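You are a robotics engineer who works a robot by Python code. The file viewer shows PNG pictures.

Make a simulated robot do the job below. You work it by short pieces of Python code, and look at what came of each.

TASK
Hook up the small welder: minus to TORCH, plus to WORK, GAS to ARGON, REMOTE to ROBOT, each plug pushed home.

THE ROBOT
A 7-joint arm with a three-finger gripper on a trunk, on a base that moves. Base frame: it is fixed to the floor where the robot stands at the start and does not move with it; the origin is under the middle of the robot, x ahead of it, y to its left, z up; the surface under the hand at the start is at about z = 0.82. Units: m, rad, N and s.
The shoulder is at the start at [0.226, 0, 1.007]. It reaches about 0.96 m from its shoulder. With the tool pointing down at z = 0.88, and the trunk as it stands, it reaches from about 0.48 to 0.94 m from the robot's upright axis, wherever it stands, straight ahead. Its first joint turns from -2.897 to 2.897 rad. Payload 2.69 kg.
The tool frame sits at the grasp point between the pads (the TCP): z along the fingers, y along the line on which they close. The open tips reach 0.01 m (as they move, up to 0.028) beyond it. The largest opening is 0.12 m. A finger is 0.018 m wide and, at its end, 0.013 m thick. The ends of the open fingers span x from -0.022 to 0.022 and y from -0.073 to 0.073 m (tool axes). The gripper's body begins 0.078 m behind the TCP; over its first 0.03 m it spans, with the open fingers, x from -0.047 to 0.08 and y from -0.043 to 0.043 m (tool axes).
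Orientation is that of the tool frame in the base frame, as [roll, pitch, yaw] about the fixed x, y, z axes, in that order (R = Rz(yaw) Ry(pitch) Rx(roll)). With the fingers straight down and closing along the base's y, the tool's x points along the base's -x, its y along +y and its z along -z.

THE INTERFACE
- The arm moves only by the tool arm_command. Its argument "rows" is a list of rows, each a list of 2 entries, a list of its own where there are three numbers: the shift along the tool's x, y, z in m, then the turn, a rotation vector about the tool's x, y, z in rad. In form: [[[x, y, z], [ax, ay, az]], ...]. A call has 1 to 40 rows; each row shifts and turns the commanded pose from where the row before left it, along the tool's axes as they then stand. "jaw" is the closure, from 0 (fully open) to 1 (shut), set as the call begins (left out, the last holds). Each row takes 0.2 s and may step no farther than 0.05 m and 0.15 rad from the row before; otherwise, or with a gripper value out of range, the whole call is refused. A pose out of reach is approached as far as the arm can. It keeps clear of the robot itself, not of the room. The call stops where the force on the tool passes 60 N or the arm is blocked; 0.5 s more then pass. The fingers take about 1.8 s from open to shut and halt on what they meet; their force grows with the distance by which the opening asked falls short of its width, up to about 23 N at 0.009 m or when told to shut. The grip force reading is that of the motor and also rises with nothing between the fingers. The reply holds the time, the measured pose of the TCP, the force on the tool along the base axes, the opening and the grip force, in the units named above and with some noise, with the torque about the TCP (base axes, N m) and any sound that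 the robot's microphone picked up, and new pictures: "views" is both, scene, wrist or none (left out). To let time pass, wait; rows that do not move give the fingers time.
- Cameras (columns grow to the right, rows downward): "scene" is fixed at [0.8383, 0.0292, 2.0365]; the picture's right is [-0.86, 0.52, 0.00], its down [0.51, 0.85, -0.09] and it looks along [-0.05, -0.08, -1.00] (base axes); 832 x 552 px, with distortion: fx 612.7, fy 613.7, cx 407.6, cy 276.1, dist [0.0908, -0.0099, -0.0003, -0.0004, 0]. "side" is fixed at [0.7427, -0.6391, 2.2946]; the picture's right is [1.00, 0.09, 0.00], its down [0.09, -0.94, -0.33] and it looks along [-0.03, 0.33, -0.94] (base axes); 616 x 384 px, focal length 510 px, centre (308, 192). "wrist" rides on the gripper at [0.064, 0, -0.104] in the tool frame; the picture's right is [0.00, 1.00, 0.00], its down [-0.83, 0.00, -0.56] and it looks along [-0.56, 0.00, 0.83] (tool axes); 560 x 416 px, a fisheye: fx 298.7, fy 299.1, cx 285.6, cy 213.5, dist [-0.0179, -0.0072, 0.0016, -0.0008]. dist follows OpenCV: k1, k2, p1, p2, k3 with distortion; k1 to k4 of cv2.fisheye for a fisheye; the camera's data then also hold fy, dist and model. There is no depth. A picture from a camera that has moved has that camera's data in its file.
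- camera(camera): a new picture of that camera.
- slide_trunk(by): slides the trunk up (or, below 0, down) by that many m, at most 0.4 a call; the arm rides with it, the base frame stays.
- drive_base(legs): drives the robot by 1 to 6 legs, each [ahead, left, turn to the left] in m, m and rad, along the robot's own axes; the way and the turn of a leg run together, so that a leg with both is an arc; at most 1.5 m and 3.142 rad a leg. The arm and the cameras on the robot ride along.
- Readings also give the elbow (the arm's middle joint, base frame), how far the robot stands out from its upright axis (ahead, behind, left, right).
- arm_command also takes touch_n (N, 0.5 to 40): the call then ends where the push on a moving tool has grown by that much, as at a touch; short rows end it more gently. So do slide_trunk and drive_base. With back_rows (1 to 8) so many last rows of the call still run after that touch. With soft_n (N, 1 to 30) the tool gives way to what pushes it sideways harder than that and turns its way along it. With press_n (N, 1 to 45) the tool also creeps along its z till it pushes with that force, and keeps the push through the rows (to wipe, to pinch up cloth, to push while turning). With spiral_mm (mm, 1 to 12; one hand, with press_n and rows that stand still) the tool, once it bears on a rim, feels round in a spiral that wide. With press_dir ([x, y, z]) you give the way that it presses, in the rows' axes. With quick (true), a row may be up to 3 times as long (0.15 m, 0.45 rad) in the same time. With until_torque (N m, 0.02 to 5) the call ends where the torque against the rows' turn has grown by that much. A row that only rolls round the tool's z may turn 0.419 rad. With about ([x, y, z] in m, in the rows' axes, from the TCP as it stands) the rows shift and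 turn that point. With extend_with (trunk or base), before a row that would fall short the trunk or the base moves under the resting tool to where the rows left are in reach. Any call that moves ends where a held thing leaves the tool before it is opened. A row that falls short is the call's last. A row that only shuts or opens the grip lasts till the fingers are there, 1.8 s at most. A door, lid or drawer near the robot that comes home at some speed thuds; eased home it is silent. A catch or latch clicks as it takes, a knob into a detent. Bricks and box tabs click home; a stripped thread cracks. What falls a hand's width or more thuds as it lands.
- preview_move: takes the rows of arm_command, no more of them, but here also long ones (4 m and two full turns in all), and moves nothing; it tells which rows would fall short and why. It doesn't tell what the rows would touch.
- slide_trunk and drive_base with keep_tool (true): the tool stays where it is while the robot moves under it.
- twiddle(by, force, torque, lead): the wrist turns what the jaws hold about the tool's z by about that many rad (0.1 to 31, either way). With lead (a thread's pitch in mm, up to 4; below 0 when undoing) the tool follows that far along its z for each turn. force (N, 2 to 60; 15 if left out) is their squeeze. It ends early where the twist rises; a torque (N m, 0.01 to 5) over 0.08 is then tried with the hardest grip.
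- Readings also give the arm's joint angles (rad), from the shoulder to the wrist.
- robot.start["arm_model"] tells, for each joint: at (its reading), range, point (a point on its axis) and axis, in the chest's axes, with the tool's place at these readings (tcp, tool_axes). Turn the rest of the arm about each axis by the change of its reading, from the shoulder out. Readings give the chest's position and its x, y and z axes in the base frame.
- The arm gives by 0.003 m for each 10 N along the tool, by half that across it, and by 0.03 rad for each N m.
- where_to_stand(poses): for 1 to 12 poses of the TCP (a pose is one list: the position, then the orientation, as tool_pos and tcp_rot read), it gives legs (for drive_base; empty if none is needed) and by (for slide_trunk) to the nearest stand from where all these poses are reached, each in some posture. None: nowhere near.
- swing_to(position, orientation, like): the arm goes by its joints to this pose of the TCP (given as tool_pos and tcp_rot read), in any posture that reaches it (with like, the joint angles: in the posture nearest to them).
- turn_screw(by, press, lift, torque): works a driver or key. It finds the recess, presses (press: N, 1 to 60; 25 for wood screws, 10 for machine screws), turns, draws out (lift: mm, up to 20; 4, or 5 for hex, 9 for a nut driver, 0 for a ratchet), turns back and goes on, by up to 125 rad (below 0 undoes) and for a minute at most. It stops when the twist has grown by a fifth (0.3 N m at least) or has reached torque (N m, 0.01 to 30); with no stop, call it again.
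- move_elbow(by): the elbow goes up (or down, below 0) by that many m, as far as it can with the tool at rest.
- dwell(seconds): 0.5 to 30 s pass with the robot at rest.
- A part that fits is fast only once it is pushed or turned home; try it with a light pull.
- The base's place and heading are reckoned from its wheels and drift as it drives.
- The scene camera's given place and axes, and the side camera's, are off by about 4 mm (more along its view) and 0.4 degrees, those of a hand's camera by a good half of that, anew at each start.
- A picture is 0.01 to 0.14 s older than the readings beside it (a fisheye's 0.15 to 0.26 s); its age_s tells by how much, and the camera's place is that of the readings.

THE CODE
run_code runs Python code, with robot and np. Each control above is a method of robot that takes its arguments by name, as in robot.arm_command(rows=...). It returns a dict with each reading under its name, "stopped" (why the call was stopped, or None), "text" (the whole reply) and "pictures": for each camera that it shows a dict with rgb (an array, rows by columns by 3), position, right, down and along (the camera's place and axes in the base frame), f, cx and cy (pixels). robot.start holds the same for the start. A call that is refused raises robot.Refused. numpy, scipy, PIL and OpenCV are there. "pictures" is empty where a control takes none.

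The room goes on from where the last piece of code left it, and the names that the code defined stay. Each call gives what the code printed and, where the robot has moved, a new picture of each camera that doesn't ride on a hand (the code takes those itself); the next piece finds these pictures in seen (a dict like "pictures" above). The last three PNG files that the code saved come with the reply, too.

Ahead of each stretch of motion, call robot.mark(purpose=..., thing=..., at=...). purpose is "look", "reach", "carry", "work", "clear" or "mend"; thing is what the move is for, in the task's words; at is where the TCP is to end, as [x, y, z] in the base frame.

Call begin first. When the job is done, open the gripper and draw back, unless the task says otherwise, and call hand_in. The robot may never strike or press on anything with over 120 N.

Request:
begin()

```text
The code runs in /workdir/runs/start0.
time_s: 0.0
tool_pos: [0.5516, 0.1288, 0.9999]
tcp_rot: [-3.141, -0.001, -3.141]
ft_force: [0.1, 0.5, -0.1]
moment: [0.03, -0.03, 0.01]
gripper_width: 0.1198
grasp_force: 0.1
joint angles: [0.705, 1.772, -1.018, 2.105, -1.093, 1.92, -1.599]
elbow: [0.5129, -0.2033, 1.0975]
trunk travel left (down, up): [-0.584, 0.029]
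robot x, y, heading: [0.0012, 0.0027, -0.0]
stands out: [0.608, 0.306, 0.306, 0.306]
chest position: [0.1254, -0.0004, 1.0067]
chest axes: [[1.0, 0.0, 0.0], [0.0, 1.0, 0.0], [0.0, 0.0, 1.0]]
at 0 s; pictures: scene, side
```

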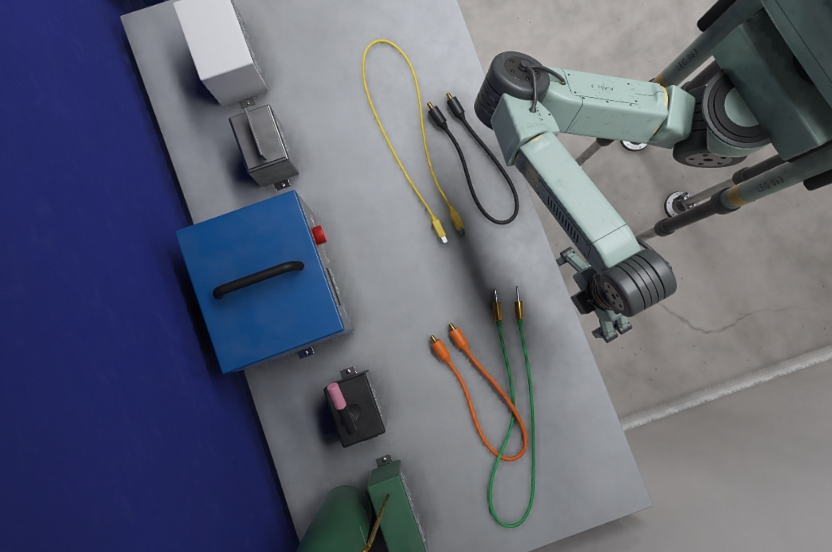

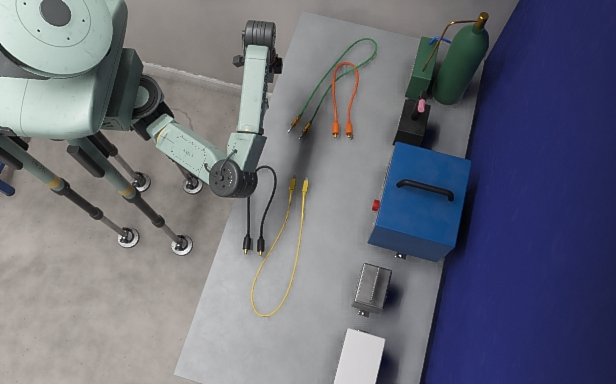

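```python
import cv2, os
from PIL import Image
print(robot.start.keys())
print(robot.start['arm_model'])
for k,v in robot.start['pictures'].items():
    print(k, {a:(b if a!='rgb' else b.shape) for a,b in v.items()})
w=robot.camera(camera='wrist')
print(w['text'])
print({a:(b if a!='rgb' else b.shape) for a,b in w['pictures']['wrist'].items()})
def save(rgb,name,box=None,s=1):
    im=Image.fromarray(np.asarray(rgb).astype(np.uint8))
    if box: im=im.crop(box)
    if s!=1: im=im.resize((int(im.width*s),int(im.height*s)),Image.LANCZOS)
    im.save(name)
P0=robot.start['pictures']
save(P0['scene']['rgb'],'a.png',(150,0,600,552),2.4)
save(P0['side']['rgb'],'b.png',(200,0,520,384),3.2)
save(w['pictures']['wrist']['rgb'],'c.png',None,2)
```

```text
dict_keys(['stopped', 'text', 'time_s', 'tool_pos', 'tcp_rot', 'ft_force', 'moment', 'gripper_width', 'grasp_force', 'joint angles', 'elbow', 'trunk travel left (down, up)', 'robot x, y, heading', 'stands out', 'chest position', 'chest axes', 'pictures', 'arm_model'])
{'at': [0.70476, 1.77081, -1.01805, 2.10522, -1.0917, 1.91934, -1.5982], 'range': [[-2.86234, 2.86234], [-1.15192, 2.16421], [-2.56563, 2.56563], [0.03491, 2.56563], [-2.86234, 2.86234], [-2.00713, 2.00713], [-3.00197, 3.00197]], 'point': [[0.1, 0.0, 0.1], [0.1, 0.0, 0.0], [0.1806, -0.0686, 0.0215], [0.3854, -0.2033, 0.0897], [0.4195, -0.1015, 0.1443], [0.4259, 0.1285, 0.228], [0.4259, 0.1285, 0.158]], 'axis': [[0.0, 0.0, -1.0], [-0.6479, -0.7617, 0.0], [0.7465, -0.635, 0.1987], [-0.469, -0.2904, 0.8341], [0.0259, 0.9395, 0.3416], [-0.9996, 0.0275, 0.0001], [-0.0001, 0.0, -1.0]], 'slides': [False, False, False, False, False, False, False], 'tcp': [0.4258, 0.1285, -0.0074], 'tool_axes': [[-1.0, 0.0001, 0.0001], [0.0001, 1.0, 0.0], [-0.0001, 0.0, -1.0]]}
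scene {'position': array([0.8383, 0.0292, 2.0365]), 'right': array([-0.8569,  0.5154,  0.    ]), 'down': array([ 0.5134,  0.8536, -0.088 ]), 'along': array([-0.0454, -0.0754, -0.9961]), 'f': 612.7, 'cx': 407.6, 'cy': 276.1, 'fy': 613.7, 'dist': array([ 0.0908, -0.0099, -0.0003, -0.0004,  0.    ]), 'model': 'radial', 'age_s': 0.02, 'rgb': (552, 832, 3)}
wrist {'position': array([0.4879, 0.1289, 1.1037]), 'right': array([-0.005 ,  1.    , -0.0019]), 'down': array([0.8319, 0.0051, 0.555 ]), 'along': array([ 0.555 ,  0.0012, -0.8319]), 'f': 298.7, 'cx': 285.6, 'cy': 213.5, 'fy': 299.1, 'dist': array([-0.0179, -0.0072,  0.0016, -0.0008]), 'model': 'fisheye', 'age_s': 0.167, 'rgb': (416, 560, 3)}
side {'position': array([ 0.7427, -0.6391,  2.2946]), 'right': array([0.9957, 0.0928, 0.    ]), 'down': array([ 0.0875, -0.9384, -0.3344]), 'along': array([-0.031 ,  0.333 , -0.9424]), 'f': 510.1, 'cx': 308.0, 'cy': 192.0, 'age_s': 0.029, 'rgb': (384, 616, 3)}
taken
{'position': array([0.4879, 0.1289, 1.1037]), 'right': array([-0.005 ,  1.    , -0.0019]), 'down': array([0.8319, 0.0051, 0.555 ]), 'along': array([ 0.555 ,  0.0012, -0.8319]), 'f': 298.7, 'cx': 285.6, 'cy': 213.5, 'fy': 299.1, 'dist': array([-0.0179, -0.0072,  0.0016, -0.0008]), 'model': 'fisheye', 'age_s': 0.167, 'rgb': (416, 560, 3)}
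at 0 s; pictures: a.png, b.png, c.png
```

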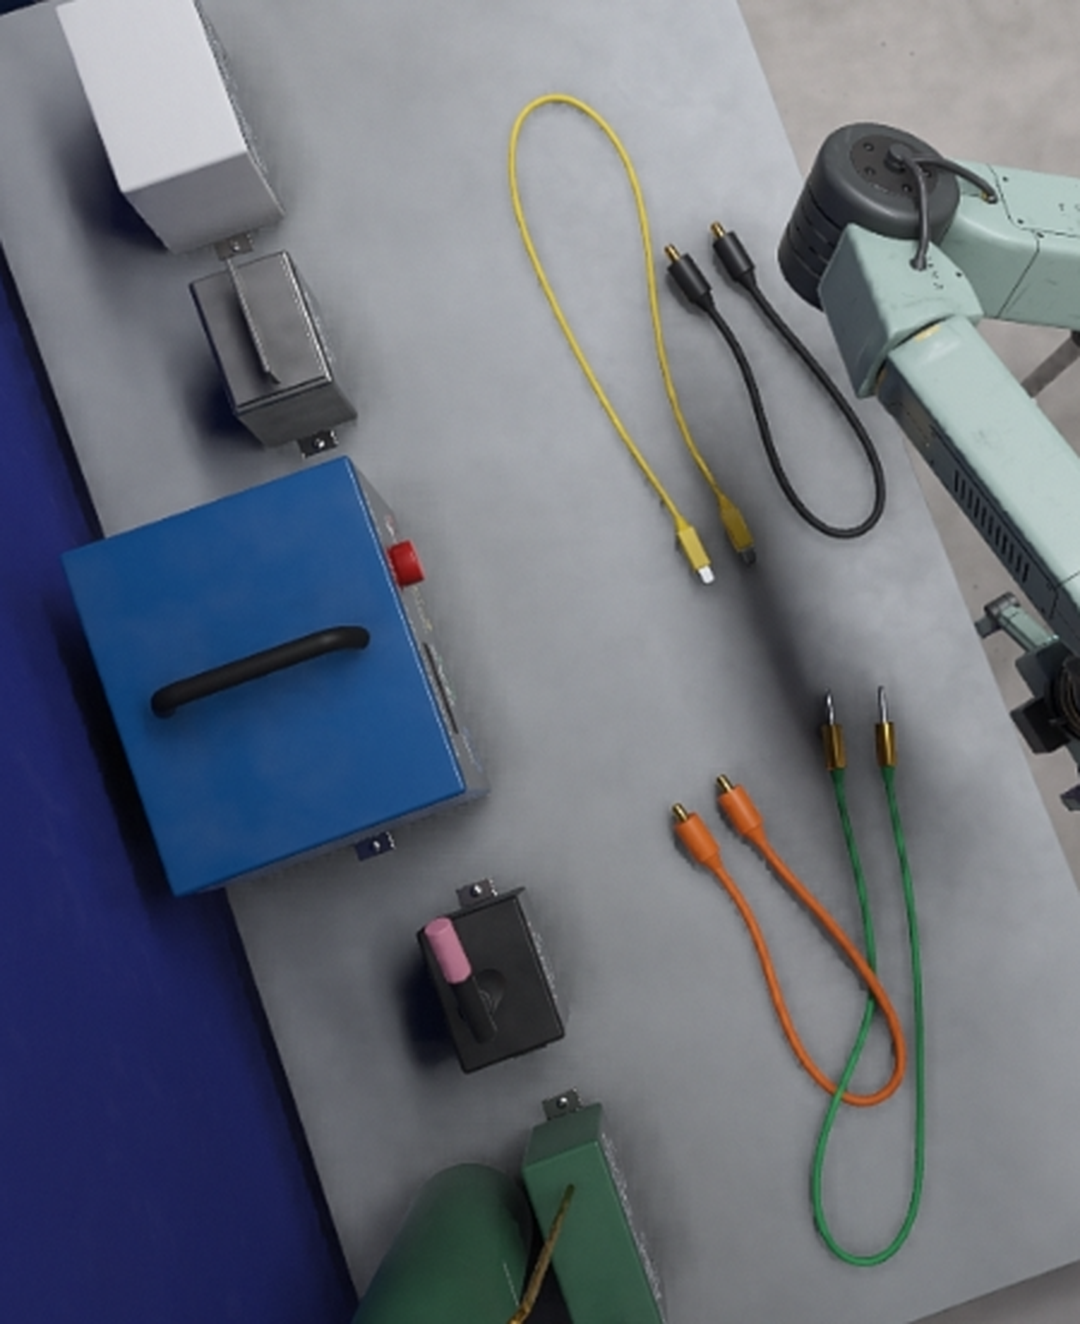

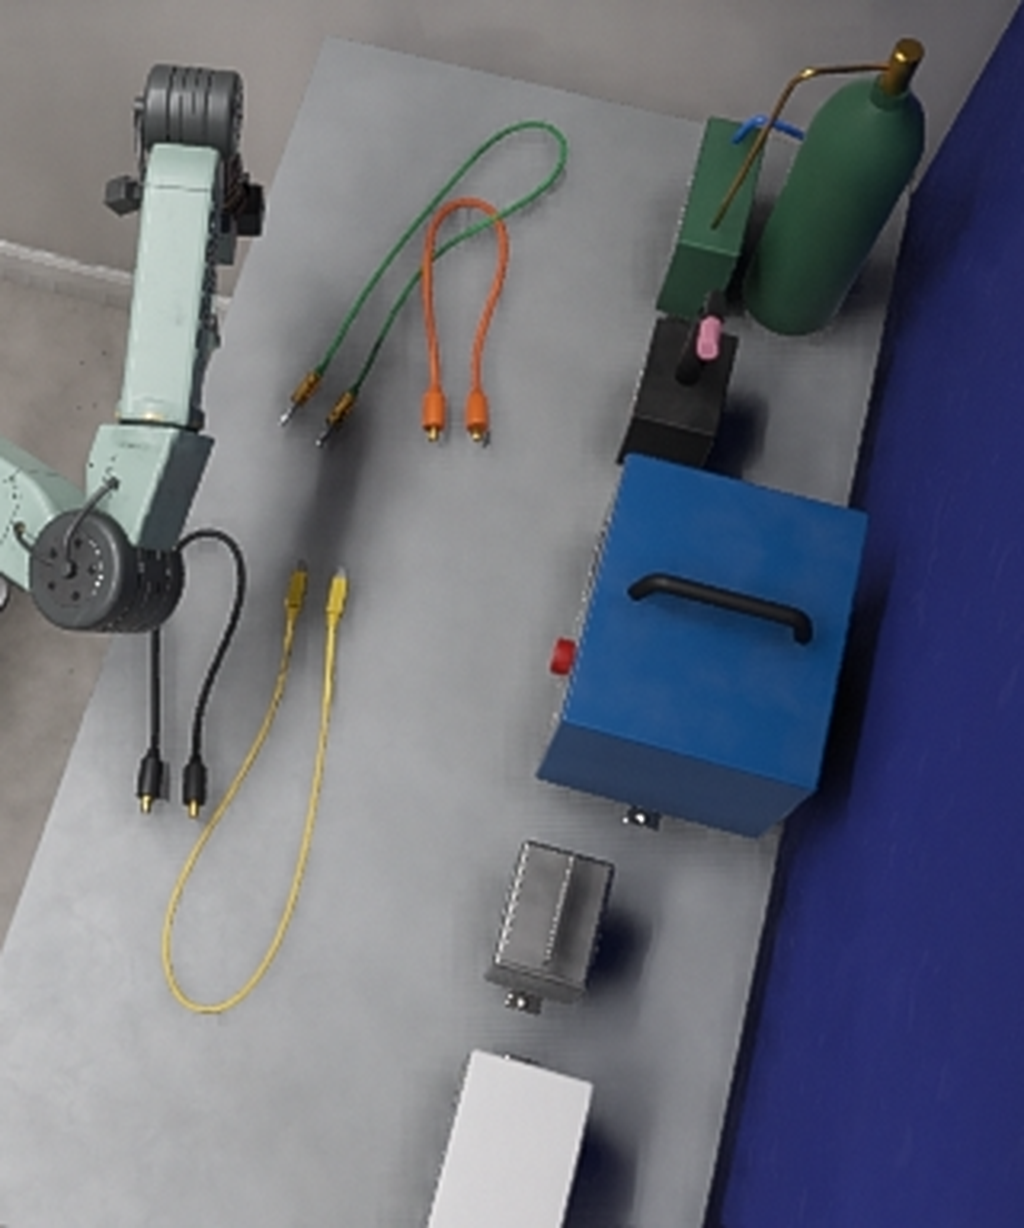

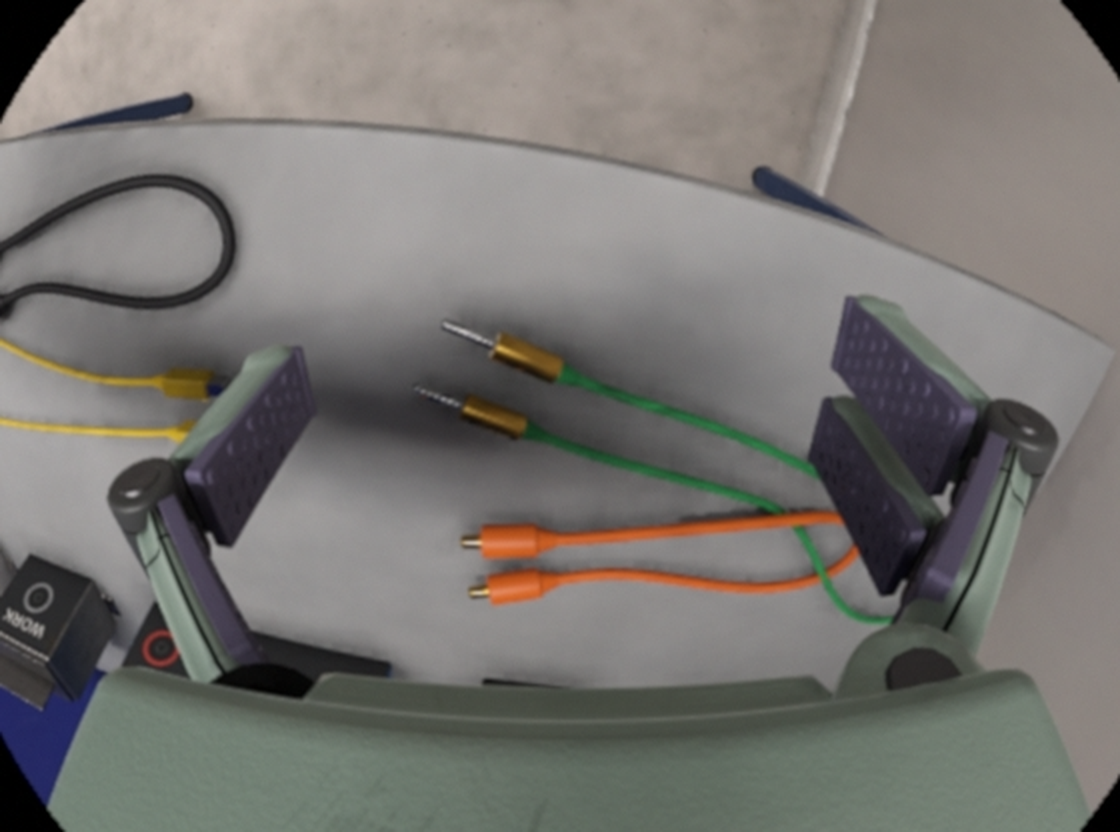

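```python
from scipy.spatial.transform import Rotation as Rot
np.set_printoptions(precision=4,suppress=True,linewidth=150)
def Kof(c): return np.array([[c['f'],0,c['cx']],[0,c.get('fy',c['f']),c['cy']],[0,0,1.]])
def Rof(c): return np.array([c['right'],c['down'],c['along']],float).T
def ray(c,uv):
    p=np.array(uv,float).reshape(-1,1,2)
    if c.get('model')=='fisheye':
        K=Kof(c); x=(p[:,0,0]-K[0,2])/K[0,0]; y=(p[:,0,1]-K[1,2])/K[1,1]
        td=np.hypot(x,y); t=td.copy(); k=c['dist']
        for _ in range(20): t=td/(1+k[0]*t**2+k[1]*t**4+k[2]*t**6+k[3]*t**8)
        d=np.c_[np.sin(t)*x/np.maximum(td,1e-9),np.sin(t)*y/np.maximum(td,1e-9),np.cos(t)]
    else:
        n=cv2.undistortPoints(p,Kof(c),np.array(c.get('dist',np.zeros(5)),float)).reshape(-1,2)
        d=np.c_[n,np.ones(len(n))]
    d=d@Rof(c).T; d/=np.linalg.norm(d,axis=1)[:,None]
    return d[0] if len(d)==1 else d
def proj(c,X):
    X=np.array(X,float); sh=X.shape
    q=(X.reshape(-1,3)-c['position'])@np.linalg.inv(Rof(c)).T; K=Kof(c)
    if c.get('model')=='fisheye':
        r=np.hypot(q[:,0],q[:,1]); t=np.arctan2(r,q[:,2]); k=c['dist']
        td=t*(1+k[0]*t**2+k[1]*t**4+k[2]*t**6+k[3]*t**8)
        x=td*q[:,0]/np.maximum(r,1e-12); y=td*q[:,1]/np.maximum(r,1e-12)
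    else:
        k=c.get('dist',np.zeros(5)); a=q[:,0]/q[:,2]; b=q[:,1]/q[:,2]; r2=a*a+b*b
        g=1+k[0]*r2+k[1]*r2**2+k[4]*r2**3
        x=a*g+2*k[2]*a*b+k[3]*(r2+2*a*a); y=b*g+k[2]*(r2+2*b*b)+2*k[3]*a*b
    return np.c_[x*K[0,0]+K[0,2],y*K[1,1]+K[1,2]].reshape(sh[:-1]+(2,))
def onz(c,uv,z):
    d=ray(c,uv); return c['position']+d*(z-c['position'][2])/d[2]
def onplane(c,uv,p0,n):
    d=ray(c,uv); return c['position']+d*((np.array(p0)-c['position'])@n)/(d@n)
def tri(obs):
    A=np.zeros((3,3));b=np.zeros(3)
    for c,uv in obs:
        d=ray(c,uv);M=np.eye(3)-np.outer(d,d);A+=M;b+=M@c['position']
    X=np.linalg.solve(A,b)
    return X,[np.round(proj(c,X)-uv,1) for c,uv in obs]
def avgcam(name,n=8):
    ps=[robot.camera(camera=name)['pictures'][name] for _ in range(n)]
    c=dict(ps[-1]); c['rgb']=np.mean([p['rgb'].astype(float) for p in ps],0)
    for k in ('position','right','down','along'): c[k]=np.mean([p[k] for p in ps],0)
    return c
from PIL import ImageDraw
def zoom(c,box,s,name=None,step=10,pts=None,gam=1.0):
    a=(255*(np.asarray(c['rgb'],float)/255)**gam).clip(0,255).astype(np.uint8)
    im=Image.fromarray(a).crop(box); im=im.resize((int(im.width*s),int(im.height*s)),Image.BICUBIC)
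    d=ImageDraw.Draw(im)
    for u in range(-(-box[0]//step)*step,box[2],step):
        x=(u-box[0]+.5)*s; d.line([x,0,x,7],fill=(255,255,0)); d.text((x-8,8),str(u),fill=(255,255,0))
    for v in range(-(-box[1]//step)*step,box[3],step):
        y=(v-box[1]+.5)*s; d.line([0,y,7,y],fill=(255,255,0)); d.text((9,y-5),str(v),fill=(255,255,0))
    if pts is not None:
        for u,v in np.array(pts).reshape(-1,2):
            x=(u-box[0]+.5)*s;y=(v-box[1]+.5)*s; d.ellipse([x-1.5,y-1.5,x+1.5,y+1.5],fill=(255,0,255))
    if name: im.save(name)
    return im
def tile(ims,name,cols=2):
    w=max(i.width for i in ims);h=max(i.height for i in ims);r=-(-len(ims)//cols)
    o=Image.new('RGB',(w*cols,h*r))
    for k,i in enumerate(ims): o.paste(i,((k%cols)*w,(k//cols)*h))
    o.save(name)
S0=avgcam('scene',6); D0=avgcam('side',6); W0=avgcam('wrist',4)
tile([zoom(S0,(410,80,480,150),8),zoom(S0,(415,190,485,260),8),zoom(S0,(475,270,545,340),8),zoom(S0,(415,310,485,380),8)],'a.png')
tile([zoom(D0,(230,220,280,270),11),zoom(D0,(275,165,325,215),11),zoom(D0,(275,100,325,150),11),zoom(D0,(318,105,368,155),11)],'b.png')
zoom(S0,(160,80,440,500),3.3,'c.png',20,gam=0.7)
```

```text
at 0 s; pictures: a.png, b.png, c.png
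```

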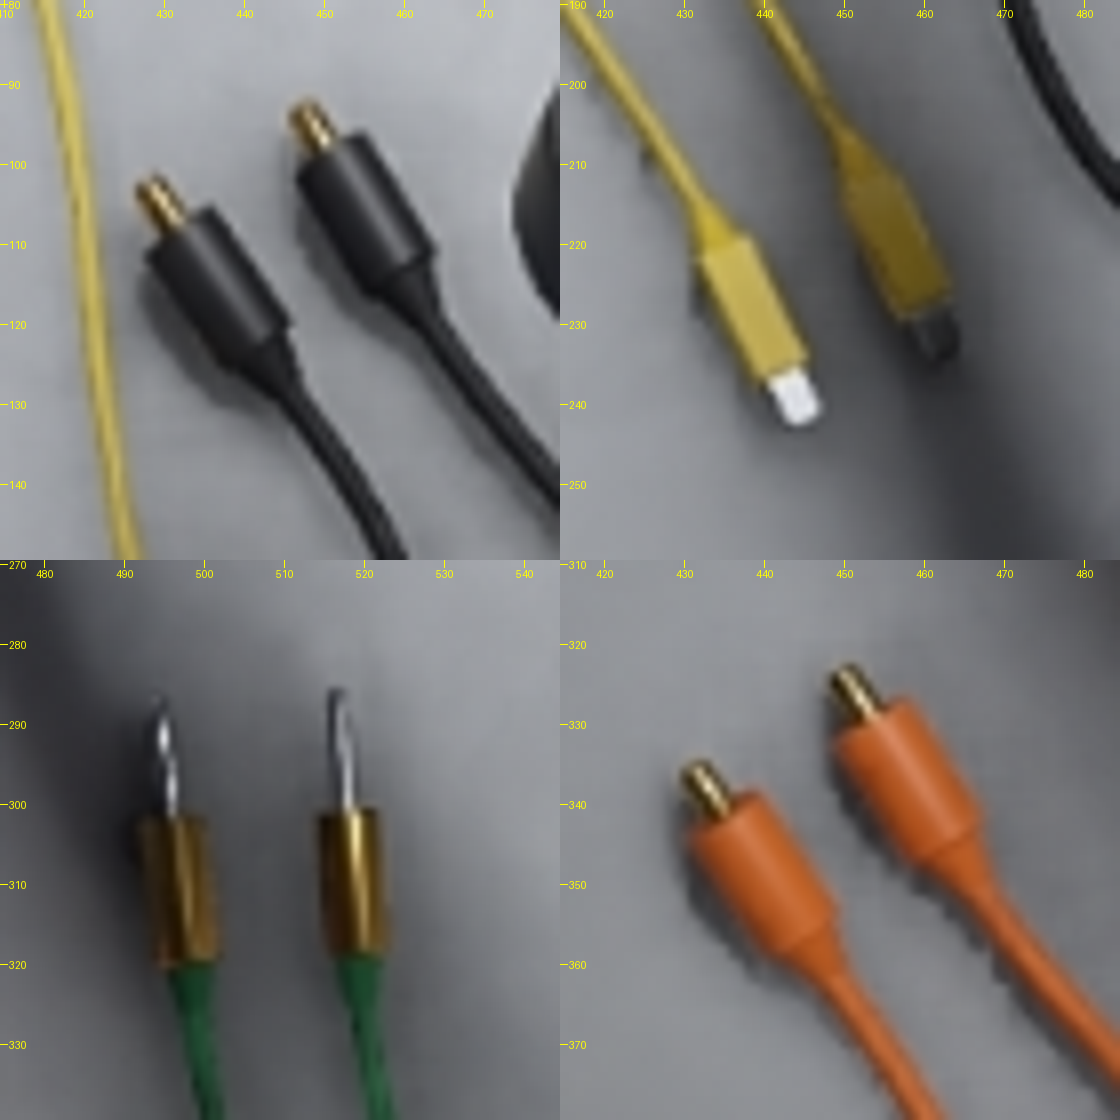

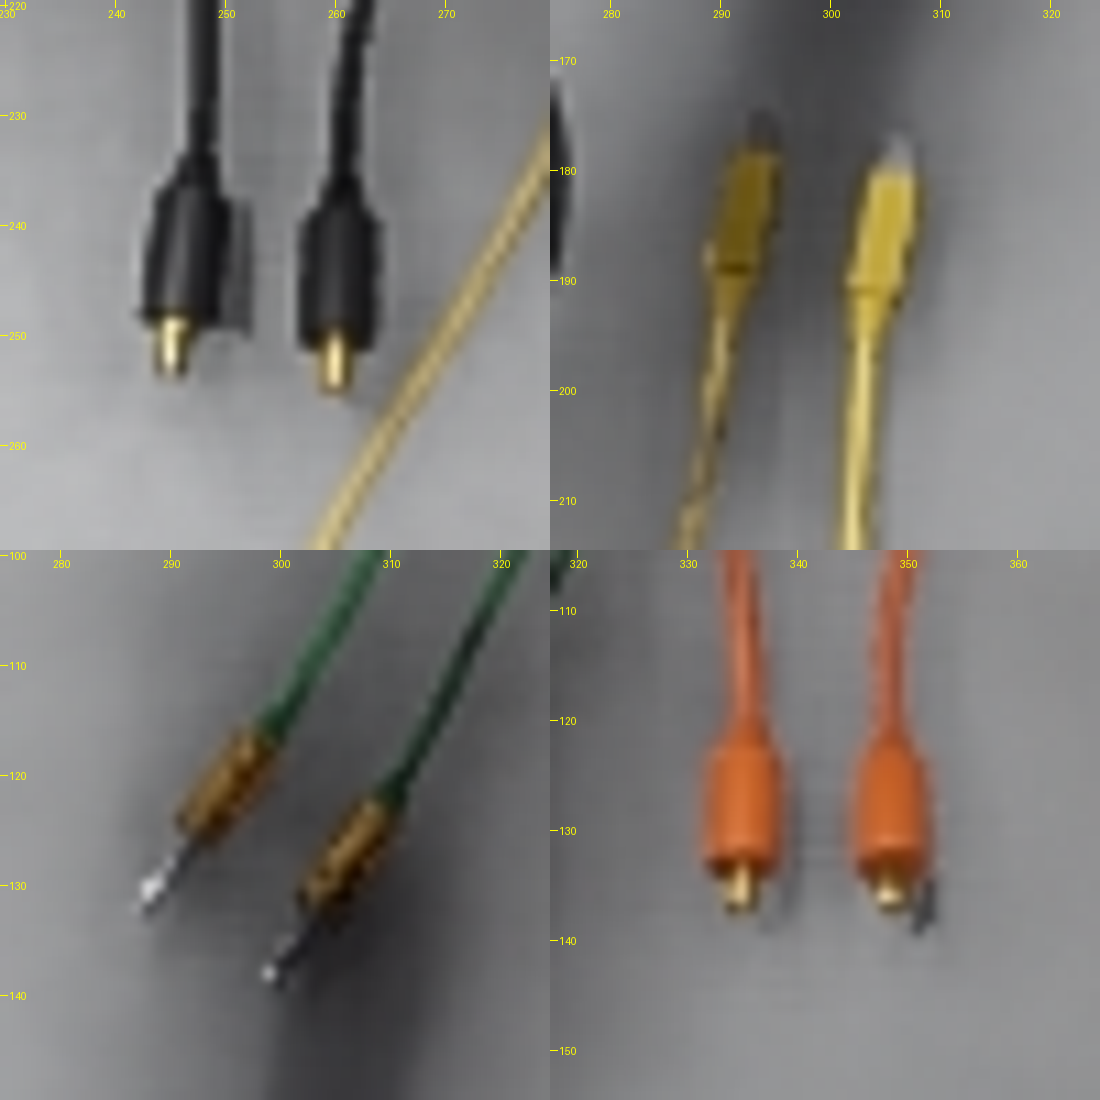

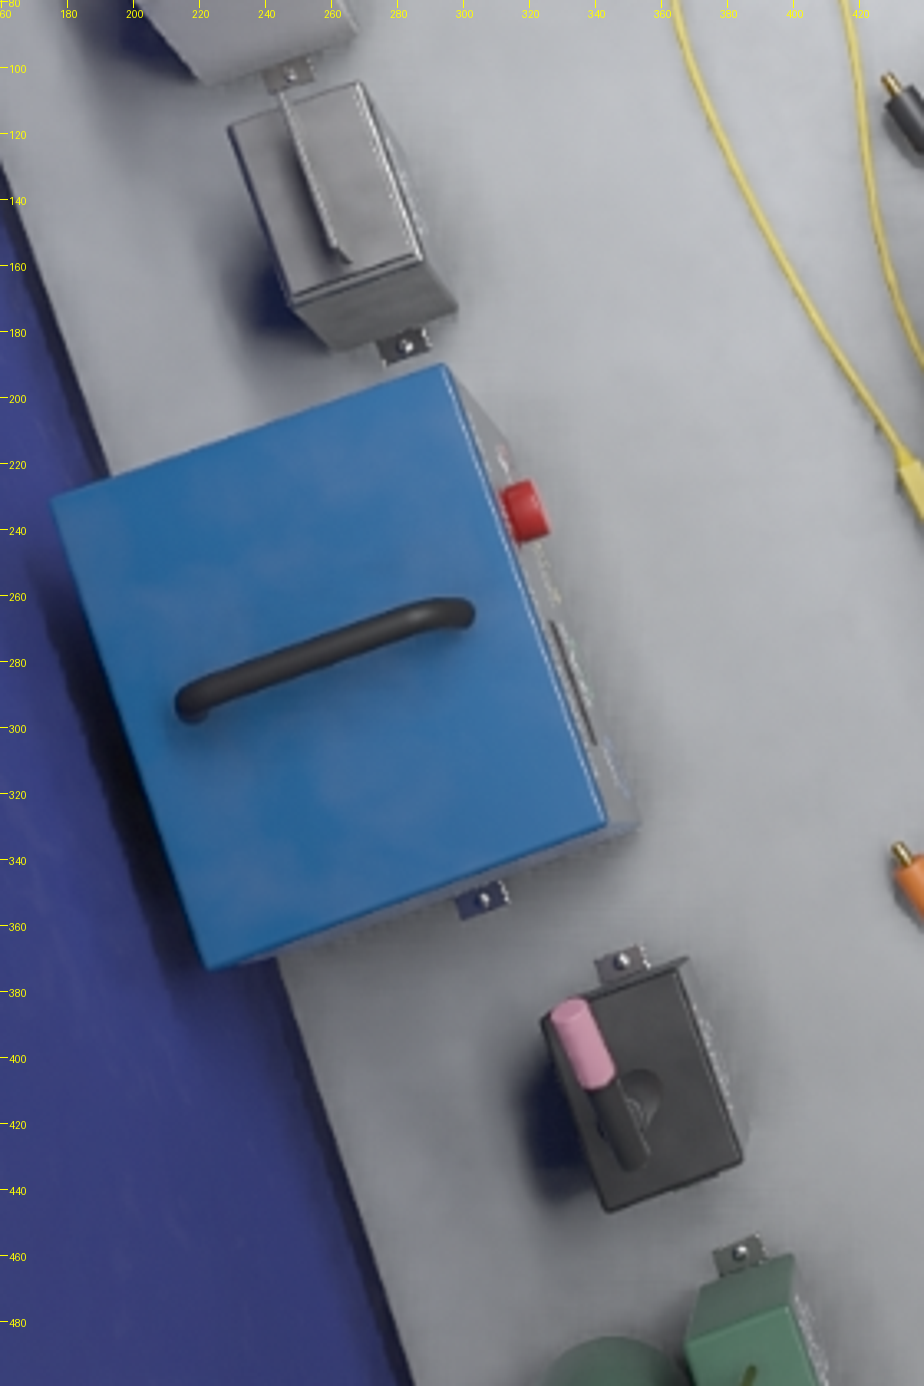

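```python
tips={'K1':((428.2,102.2),(260,254.8)),'K2':((447.3,92.8),(244.8,253.6)),
'Y1':((444.9,241.8),(306.2,176.5)),'Y2':((462.5,233.9),(294,174.6)),
'G1':((494.6,286.5),(298.7,138.8)),'G2':((516.5,285.5),(287.5,132.3)),
'O1':((431.2,335.3),(348.3,137)),'O2':((449.9,323.2),(334.8,137))}
for k,(a,b) in tips.items(): print(k,tri([(S0,a),(D0,b)]),onz(S0,a,.83))
print('wrist',tri([(S0,tips['G2'][0]),(W0,(221,161.5))]),tri([(S0,tips['O2'][0]),(W0,(230.5,270.5))]),tri([(S0,tips['O1'][0]),(W0,(234.5,295.5))]))
body={'K1':((432.3,108.2),(441.5,122.6)),'K2':((450.8,98.6),(459.4,113.6)),'Y1':((442.2,236),(435,220.3)),'Y2':((459.8,228.3),(453.2,212.8)),
'G1':((496,301.6),(497.8,320)),'G2':((517.8,301),(519.2,319)),'O1':((435.2,341),(444.8,356.3)),'O2':((453.8,329.3),(463,344.8))}
for k,(a,b) in body.items():
    t=onz(S0,tips[k][0],.83);f=onz(S0,a,.83);r=onz(S0,b,.83);d=t-r
    print(k,'mid',(f+r)/2,'pin',np.linalg.norm(t-f).round(4),'body',np.linalg.norm(f-r).round(4),'dir',np.degrees(np.arctan2(d[1],d[0])).round(1))
print('welder top',tri([(S0,(294,190)),(D0,(376,225))]),tri([(S0,(343.5,329)),(D0,(396,142))]),tri([(S0,(175,231)),(D0,(455,246))]),tri([(S0,(222,373)),(D0,(471,160))]))
for n,p in dict(weldBL=(353,330),workBL=(298,173),torchBR=(368,370),argBR=(400,460),robBL=(268,89),tab1=(457,0),tab2=(651,507),tab3=(121,16),tab4=(298,540)).items(): print(n,onz(S0,p,.82))
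print('work top',tri([(S0,(268,104)),(D0,(355,300))]),tri([(S0,(288,158)),(D0,(364,263))]))
print('robot top',tri([(S0,(253,63)),(D0,(348,328))]))
cab={'K':[(441,123),(455,142),(463,165),(469,185),(478,206),(490,219),(502,222),(513,217),(517,203),(513,186),(499,163),(480,140),(459,114)],
'O':[(445,356),(458,375),(468,400),(475,425),(485,445),(498,456),(511,459),(522,453),(525,440),(520,420),(508,401),(487,375),(463,345)],
'G':[(498,320),(503,350),(510,380),(513,410),(506,440),(494,470),(490,500),(497,521),(511,526),(526,516),(533,490),(533,440),(529,380),(519,319)],
'Y':[(435,220),(415,188),(395,153),(375,113),(364,78),(367,50),(381,41),(398,47),(412,70),(420,105),(425,150),(436,183),(453,213)]}
for k,v in cab.items():
    p=np.array([onz(S0,q,.825) for q in v]); print(k,np.linalg.norm(np.diff(p,axis=0),axis=1).sum())
tile([zoom(W0,(0,250,120,370),6),zoom(W0,(190,140,310,310),6)],'a.png')
```

```text
K1 (array([ 0.5745, -0.3335,  0.8563]), [array([-0.8,  0.3]), array([-0.5, -0.2])]) [ 0.567  -0.3413  0.83  ]
K2 (array([ 0.53  , -0.3324,  0.8482]), [array([-0.5,  0.2]), array([-0.4, -0.1])]) [ 0.5242 -0.3378  0.83  ]
Y1 (array([ 0.6863, -0.0803,  0.8516]), [array([ 0.5, -0.2]), array([0.4, 0.1])]) [ 0.6847 -0.0824  0.83  ]
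Y2 (array([ 0.6484, -0.0761,  0.848 ]), [array([ 0.5, -0.2]), array([0.3, 0.1])]) [ 0.6465 -0.0779  0.83  ]
G1 (array([0.6501, 0.0436, 0.8508]), [array([ 0.1, -0. ]), array([0., 0.])]) [0.647  0.0438 0.83  ]
G2 (array([0.6127, 0.0638, 0.8487]), [array([ 0., -0.]), array([0., 0.])]) [0.6091 0.0643 0.83  ]
O1 (array([0.8038, 0.0606, 0.858 ]), [array([ 0.3, -0.1]), array([0.2, 0. ])]) [0.8036 0.0613 0.83  ]
O2 (array([0.7615, 0.0594, 0.8527]), [array([-0.,  0.]), array([-0., -0.])]) [0.7599 0.06   0.83  ]
wrist (array([0.6086, 0.0638, 0.8285]), [array([-0. , -0.3]), array([0.5, 0.2])]) (array([0.7597, 0.0591, 0.8304]), [array([-0.1, -0.5]), array([0.7, 0.2])]) (array([0.8035, 0.0602, 0.8357]), [array([-0.2, -0.5]), array([0.7, 0.1])])
K1 mid [ 0.5659 -0.3092  0.83  ] pin 0.0148 body 0.0347 dir -88.4
K2 mid [ 0.5248 -0.3065  0.83  ] pin 0.0138 body 0.0351 dir -91.4
Y1 mid [ 0.6812 -0.1123  0.83  ] pin 0.0128 body 0.0345 dir 83.3
Y2 mid [ 0.6428 -0.1069  0.83  ] pin 0.0124 body 0.0337 dir 82.3
G1 mid [0.6683 0.0867 0.83  ] pin 0.0298 body 0.0361 dir -116.4
G2 mid [0.6313 0.1071 0.83  ] pin 0.0305 body 0.0353 dir -117.4
O1 mid [0.8023 0.0922 0.83  ] pin 0.0135 body 0.0349 dir -88.0
O2 mid [0.7597 0.0915 0.83  ] pin 0.0141 body 0.0349 dir -90.0
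welder top (array([ 0.8817, -0.2664,  1.033 ]), [array([-0.9,  0.4]), array([-0.6, -0.1])]) (array([ 0.9265, -0.0266,  1.0313]), [array([ 0.1, -0.1]), array([0.1, 0. ])]) (array([ 1.0812, -0.3044,  1.0378]), [array([-1.4,  0.6]), array([-1. , -0.1])]) (array([ 1.1257, -0.0659,  1.0415]), [array([-0.,  0.]), array([-0.,  0.])])
weldBL [ 0.9303 -0.027   0.82  ]
workBL [ 0.8646 -0.3546  0.82  ]
torchBR [0.9446 0.0553 0.82  ]
argBR [0.9785 0.234  0.82  ]
robBL [ 0.8293 -0.5331  0.82  ]
tab1 [ 0.406 -0.494  0.82 ]
tab2 [0.6145 0.5473 0.82  ]
tab3 [ 1.0054 -0.8056  0.82  ]
tab4 [1.2172 0.2583 0.82  ]
work top (array([ 0.846 , -0.4494,  0.9506]), [array([-1. ,  0.4]), array([-0.7, -0.1])]) (array([ 0.8649, -0.3486,  0.9438]), [array([-0.7,  0.3]), array([-0.5, -0.1])])
robot top (array([ 0.8315, -0.5223,  0.9607]), [array([-1.2,  0.5]), array([-0.9, -0.2])])
K 0.5170333477603181
O 0.510174685162408
G 0.8238316220111264
Y 0.8133435534077516
at 0 s; pictures: a.png
```

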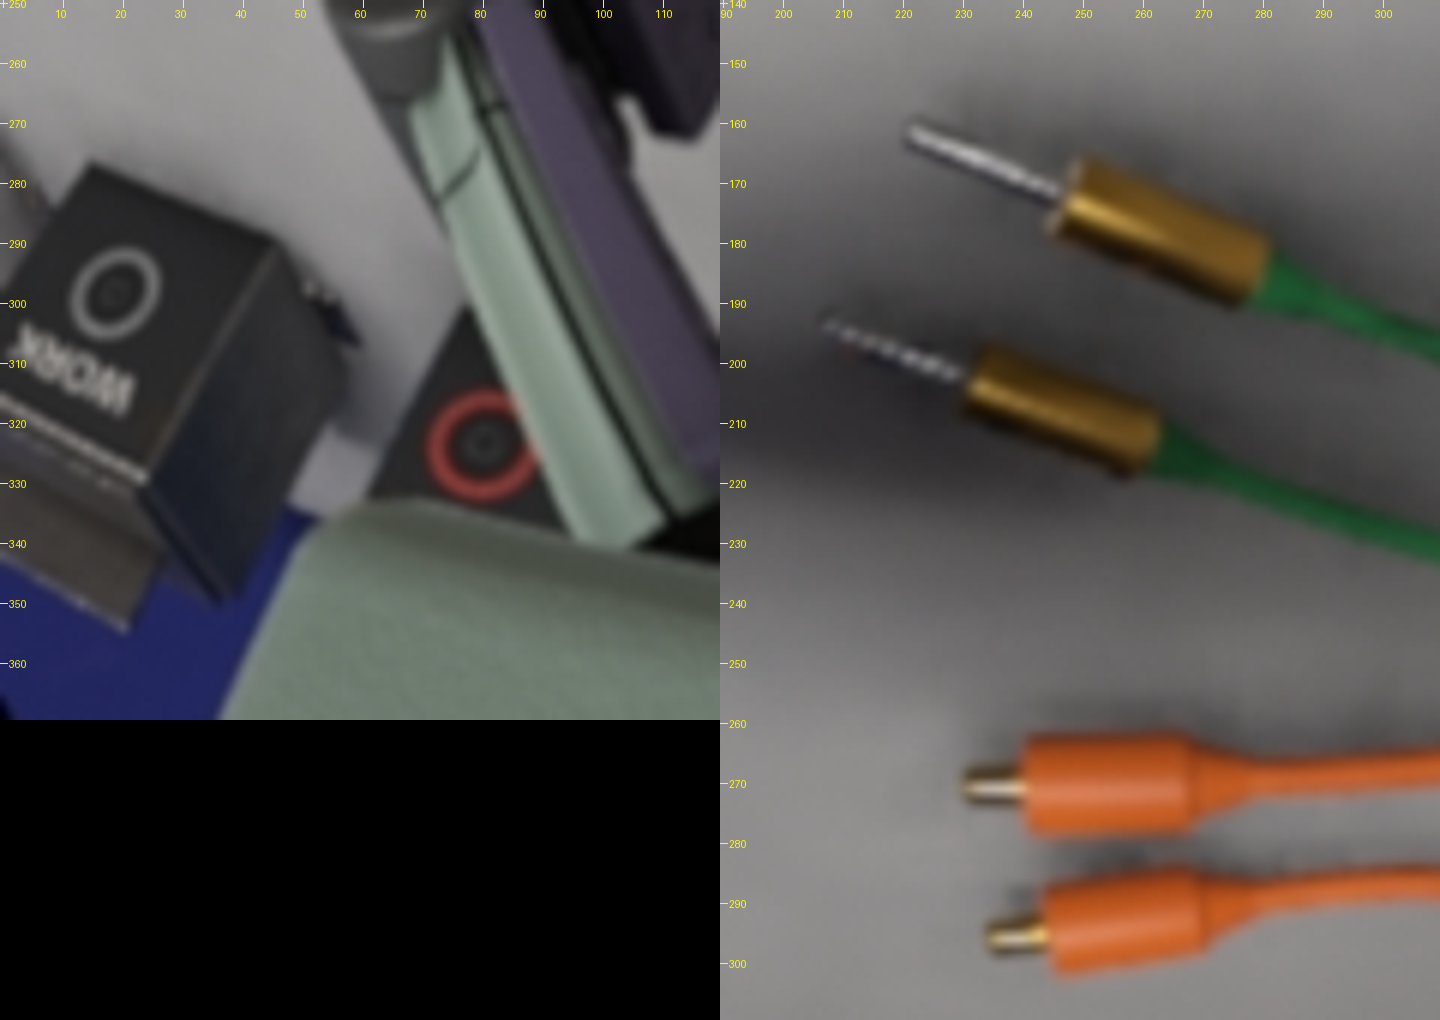

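```python
from scipy.interpolate import PchipInterpolator
rad=np.radians; Z=np.array([0,0,1.])
def hd(psi): return np.array([np.cos(rad(psi)),np.sin(rad(psi)),0])
def ori(psi,th,ph=0):
    h=hd(psi); y=np.cross(Z,h); z=np.sin(rad(th))*h-np.cos(rad(th))*Z
    return Rot.from_rotvec(h*rad(ph)).as_matrix()@np.c_[np.cross(y,z),y,z]
def pose(r): return np.array(r['tool_pos']),Rot.from_euler('xyz',r['tcp_rot']).as_matrix()
class St: pass
st=St(); st.p,st.R=pose(robot.start); st.q=np.r_[st.p,0,0,0]; st.r=robot.start
def rows_of(poses,p=None,R=None):
    p=st.p if p is None else p; R=st.R if R is None else R; out=[]
    for p2,R2 in poses:
        out.append([(R.T@(p2-p)).tolist(),Rot.from_matrix(R.T@R2).as_rotvec().tolist()]); p,R=p2,R2
    return out
def plan(wps,v=0.04,w=0.13,q0=None):
    Q=np.array([st.q if q0 is None else q0]+[np.r_[q,np.zeros(6-len(q))] for q in wps],float)
    cost=lambda D: np.maximum(np.linalg.norm(D[:,:3],axis=1)/v,np.linalg.norm(rad(D[:,3:]),axis=1)/w)
    s=np.r_[0,np.cumsum(np.maximum(cost(np.diff(Q,axis=0)),1e-3))]
    F=PchipInterpolator(s,Q)(np.linspace(0,s[-1],600)); c=np.r_[0,np.cumsum(cost(np.diff(F,axis=0))+1e-9)]
    n=int(np.ceil(c[-1]+1.6)); k=np.arange(n)+.5; sp=np.minimum(1,np.minimum(k,n-k)/1.6); t=np.cumsum(sp)/sp.sum()*c[-1]
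    return np.array([np.interp(t,c,F[:,j]) for j in range(6)]).T
def show(r):
    print('t',r['time_s'],'stop',r['stopped'],'pos',np.array(r['tool_pos']),'F',r['ft_force'],'M',r['moment'],'w',r['gripper_width'],'g',r['grasp_force'],'\n   q',r['joint angles'],'elb',r['elbow'])
def go(wps,v=0.04,w=0.13,**kw):
    Q=plan(wps,v,w); ps=[(q[:3],ori(*q[3:])) for q in Q]
    r=robot.arm_command(rows=rows_of(ps),**kw); st.r=r; p,R=pose(r)
    if r['stopped']: 
        st.p,st.R=p,R; i=np.argmin(np.linalg.norm(Q[:,:3]-p,axis=1)); st.q=np.r_[p,Q[i,3:]]; print(r['text'])
    else: st.p,st.R=ps[-1]; st.q=Q[-1].copy()
    show(r); print('   err mm',((p-ps[-1][0])*1e3).round(1),'deg',np.degrees(Rot.from_matrix(R@ps[-1][1].T).as_rotvec()).round(2))
    return r
def pre(wps,**k):
    Q=plan(wps,**k); Q=Q[np.unique(np.linspace(0,len(Q)-1,min(len(Q),40)).round().astype(int))]
    print(robot.preview_move(rows=rows_of([(q[:3],ori(*q[3:])) for q in Q]))['text'])
PSI=-11.0; U=hd(PSI); V=np.cross(Z,U)
def T(u,v,z): return u*U+v*V+z*Z
def uvz(p): return np.array([p@U,p@V,p[2]])
pre([[.66,.12,.975,-28,26],[.80,.105,.90,-88,15],[.80,.105,.852,-88,15],[*T(.84,.29,.90),PSI,15],[*T(.89,.29,.885),PSI,15]])
for v in (.47,.11,-.05,-.23,-.45):
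    print(v,robot.where_to_stand(poses=[[*T(.89,v,.885),*Rot.from_matrix(ori(PSI,15)).as_euler('xyz')]])['text'])
tile([zoom(S0,(480,390,545,475),9),zoom(D0,(320,50,375,100),11)],'a.png')
tile([zoom(S0,(540,225,690,355),5),zoom(D0,(220,10,300,100),7)],'b.png')
zoom(W0,(40,130,540,380),2.8,'c.png',20)
```

```text
every row is in reach
0.47 legs: [[0.15, 0.15, 0.0]]
by: 0.0
0.11 legs: [[0.075, 0.0, 0.0]]
by: 0.0
-0.05 legs: [[0.075, 0.0, 0.0]]
by: 0.0
-0.23 legs: [[0.075, -0.075, 0.0]]
by: 0.0
-0.45 legs: [[0.15, -0.15, 0.0]]
by: 0.0
at 0 s; pictures: scene, side, a.png, b.png, c.png
```

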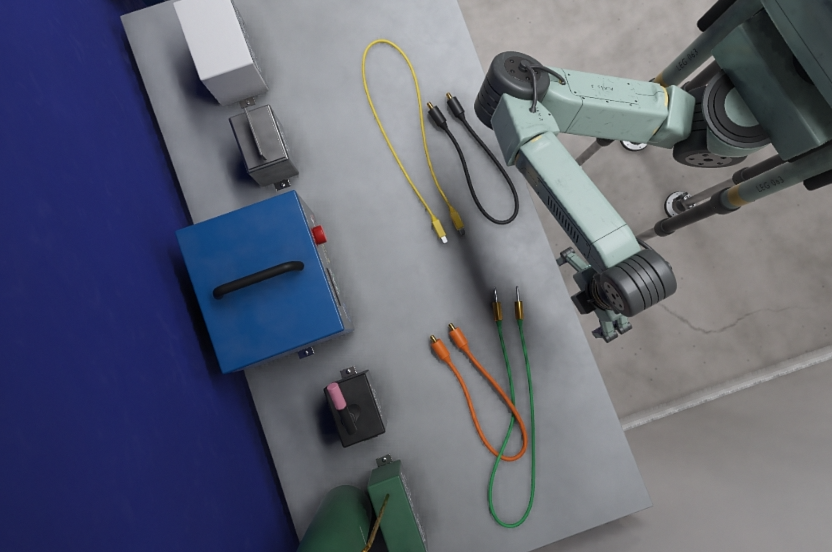

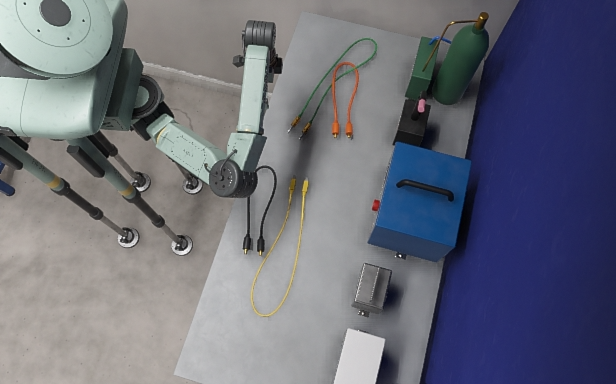

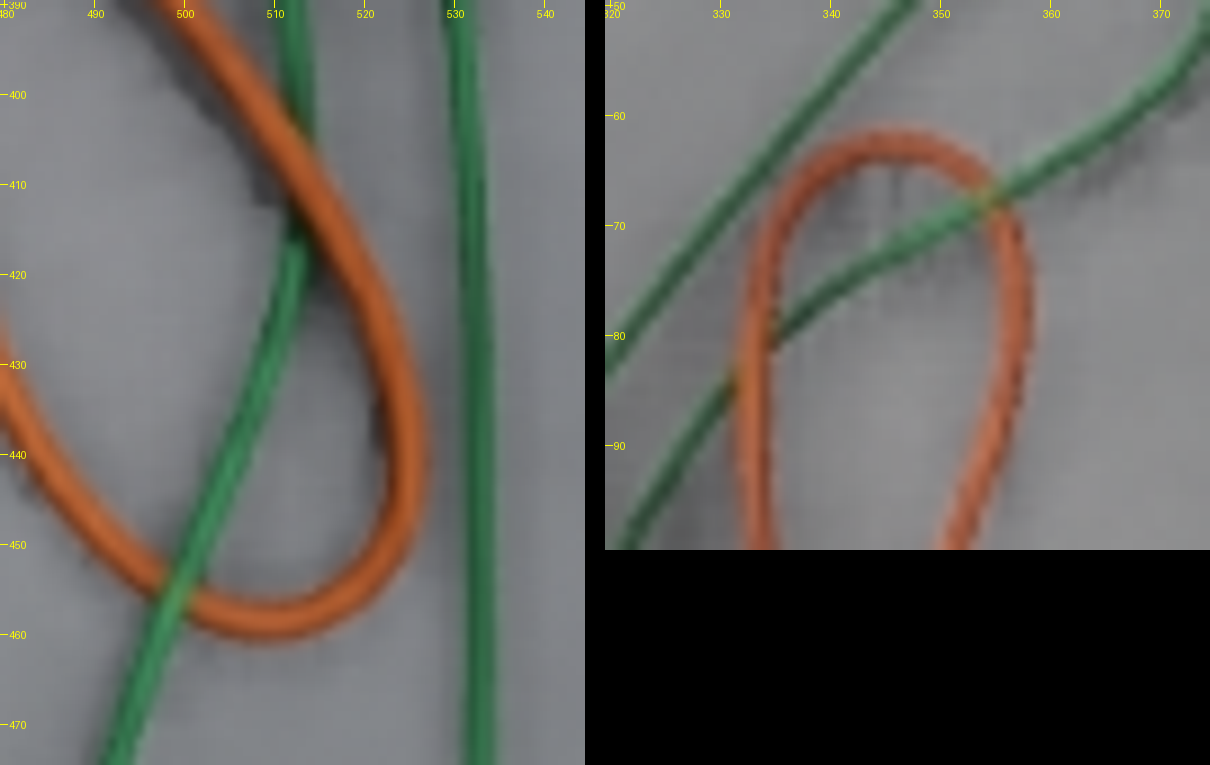

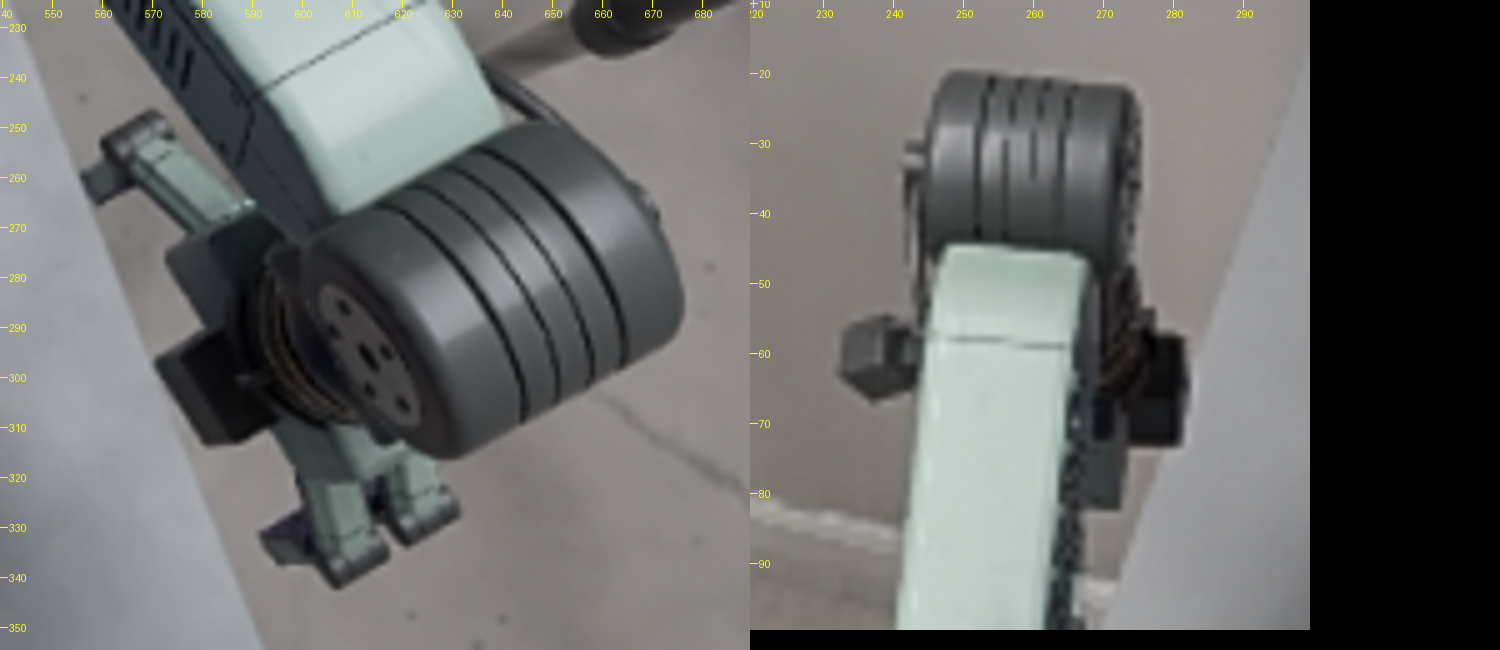

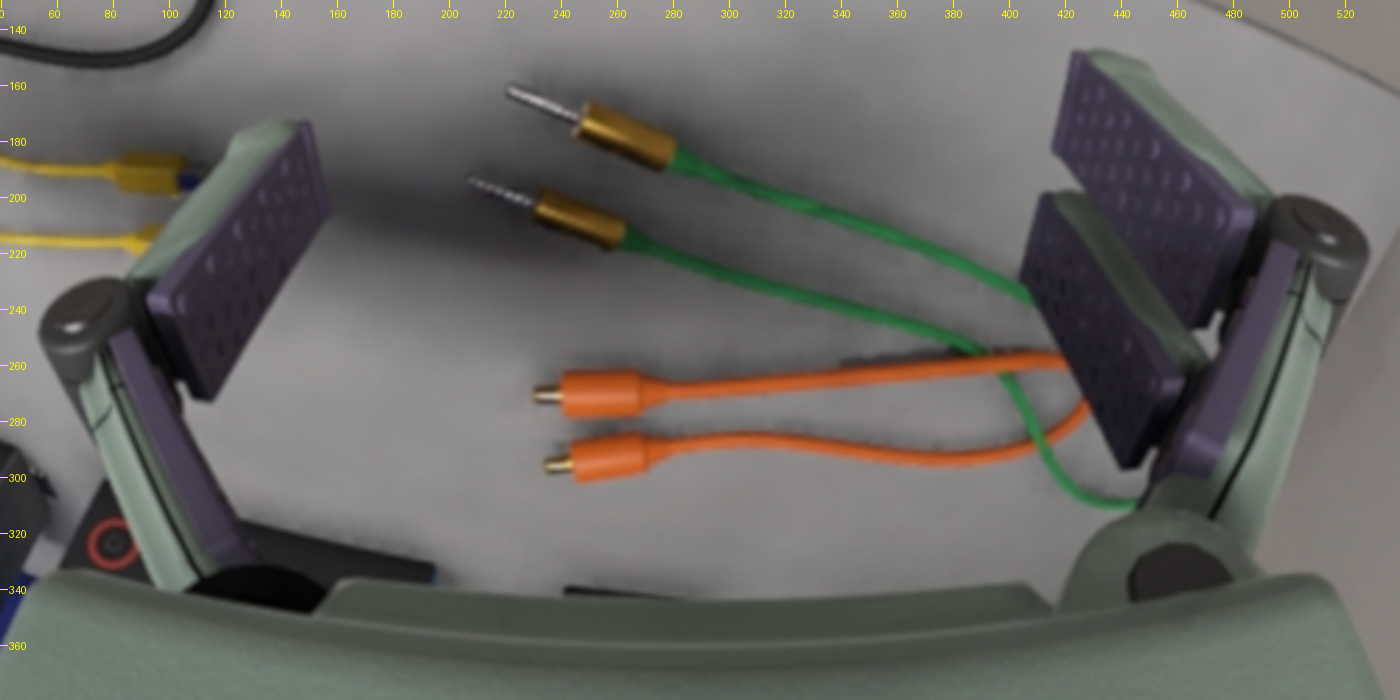

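```python
p0,R0=pose(robot.start)
tl=lambda X:R0.T@(X-p0)
for uv in [(150.5,173),(158,205),(115,272),(104,235)]: print('single',tl(onplane(W0,uv,p0-.06*R0[:,1],R0[:,1])))
for uv in [(423,148),(415,183),(467,246),(479,206),(412,199),(403,229),(440,296),(455,266)]: print('double',tl(onplane(W0,uv,p0+.06*R0[:,1],R0[:,1])))
# re-aim the side camera on the scene camera's plug tips
from scipy.optimize import least_squares
def adj(c,x):
    d=dict(c);M=Rot.from_rotvec(x[:3]).as_matrix()
    for k in('right','down','along'): d[k]=M@c[k]
    d['position']=c['position']+x[3:6];return d
XX=np.array([onz(S0,a,.83) for a,b in tips.values()]);uu=np.array([b for a,b in tips.values()])
o=least_squares(lambda x:np.r_[(proj(adj(D0,x),XX)-uu).ravel()/.5,x[:3]/.007,x[3:]/.004],np.zeros(6));xD=o.x;print(xD,np.abs(o.fun[:16]).max()*.5)
D1=adj(D0,xD)
for a,b in [((570.5,297),(281,73)),((582,313),(282,64)),((579,293),(281.5,66)),((591,309),(281.5,57))]:
    X,e=tri([(S0,a),(D1,b)]);print(tl(X),e)
print('knob',[(uvz(X),e) for X,e in [tri([(S0,(323,233)),(D1,(373,205))])]])
for n,uv in dict(work=(18.5,298),plus=(80,323)).items(): print(n,uvz(onplane(W0,uv,T(.916,0,0),U)))
for uv in [(14.5,276),(46,289),(194,331),(241,339)]: print(uvz(onz(W0,uv,.82)))
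tile([zoom(S0,(555,255,635,345),8,gam=.55),zoom(D0,(225,35,295,95),10,gam=.55)],'b.png')
```

```text
single [ 0.0105 -0.06    0.0079]
single [-0.0064 -0.06    0.0079]
single [-0.0045 -0.06   -0.0392]
single [ 0.0101 -0.06   -0.0367]
double [0.0222 0.06   0.0103]
double [0.0045 0.06   0.0108]
double [ 0.0081  0.06   -0.0392]
double [ 0.0226  0.06   -0.0374]
double [-0.0037  0.06    0.01  ]
double [-0.0222  0.06    0.0111]
double [-0.0185  0.06   -0.0374]
double [-0.0023  0.06   -0.0376]
[-0.0053  0.0035 -0.0062 -0.0003 -0.0037  0.0044] 1.0222484782832453
[-0.0459 -0.0148 -0.0909] [array([-0.1,  0. ]), array([-0.1, -0. ])]
[-0.0448  0.0146 -0.0902] [array([-0.7,  0.2]), array([-0.3, -0.2])]
[-0.0465 -0.0182 -0.133 ] [array([-2.6,  0.7]), array([-1.3, -0.6])]
[-0.0436  0.0106 -0.1313] [array([-2.5,  0.7]), array([-1.2, -0.6])]
knob [(array([ 0.9003, -0.0256,  0.9512]), [array([-0.2,  0.1]), array([-0.1, -0. ])])]
work [ 0.916  -0.2398  0.8685]
plus [ 0.916  -0.0683  0.8671]
[ 0.9178 -0.2931  0.82  ]
[ 0.917  -0.1859  0.82  ]
[0.9157 0.1465 0.82  ]
[0.9156 0.2311 0.82  ]
at 0 s; pictures: b.png
```

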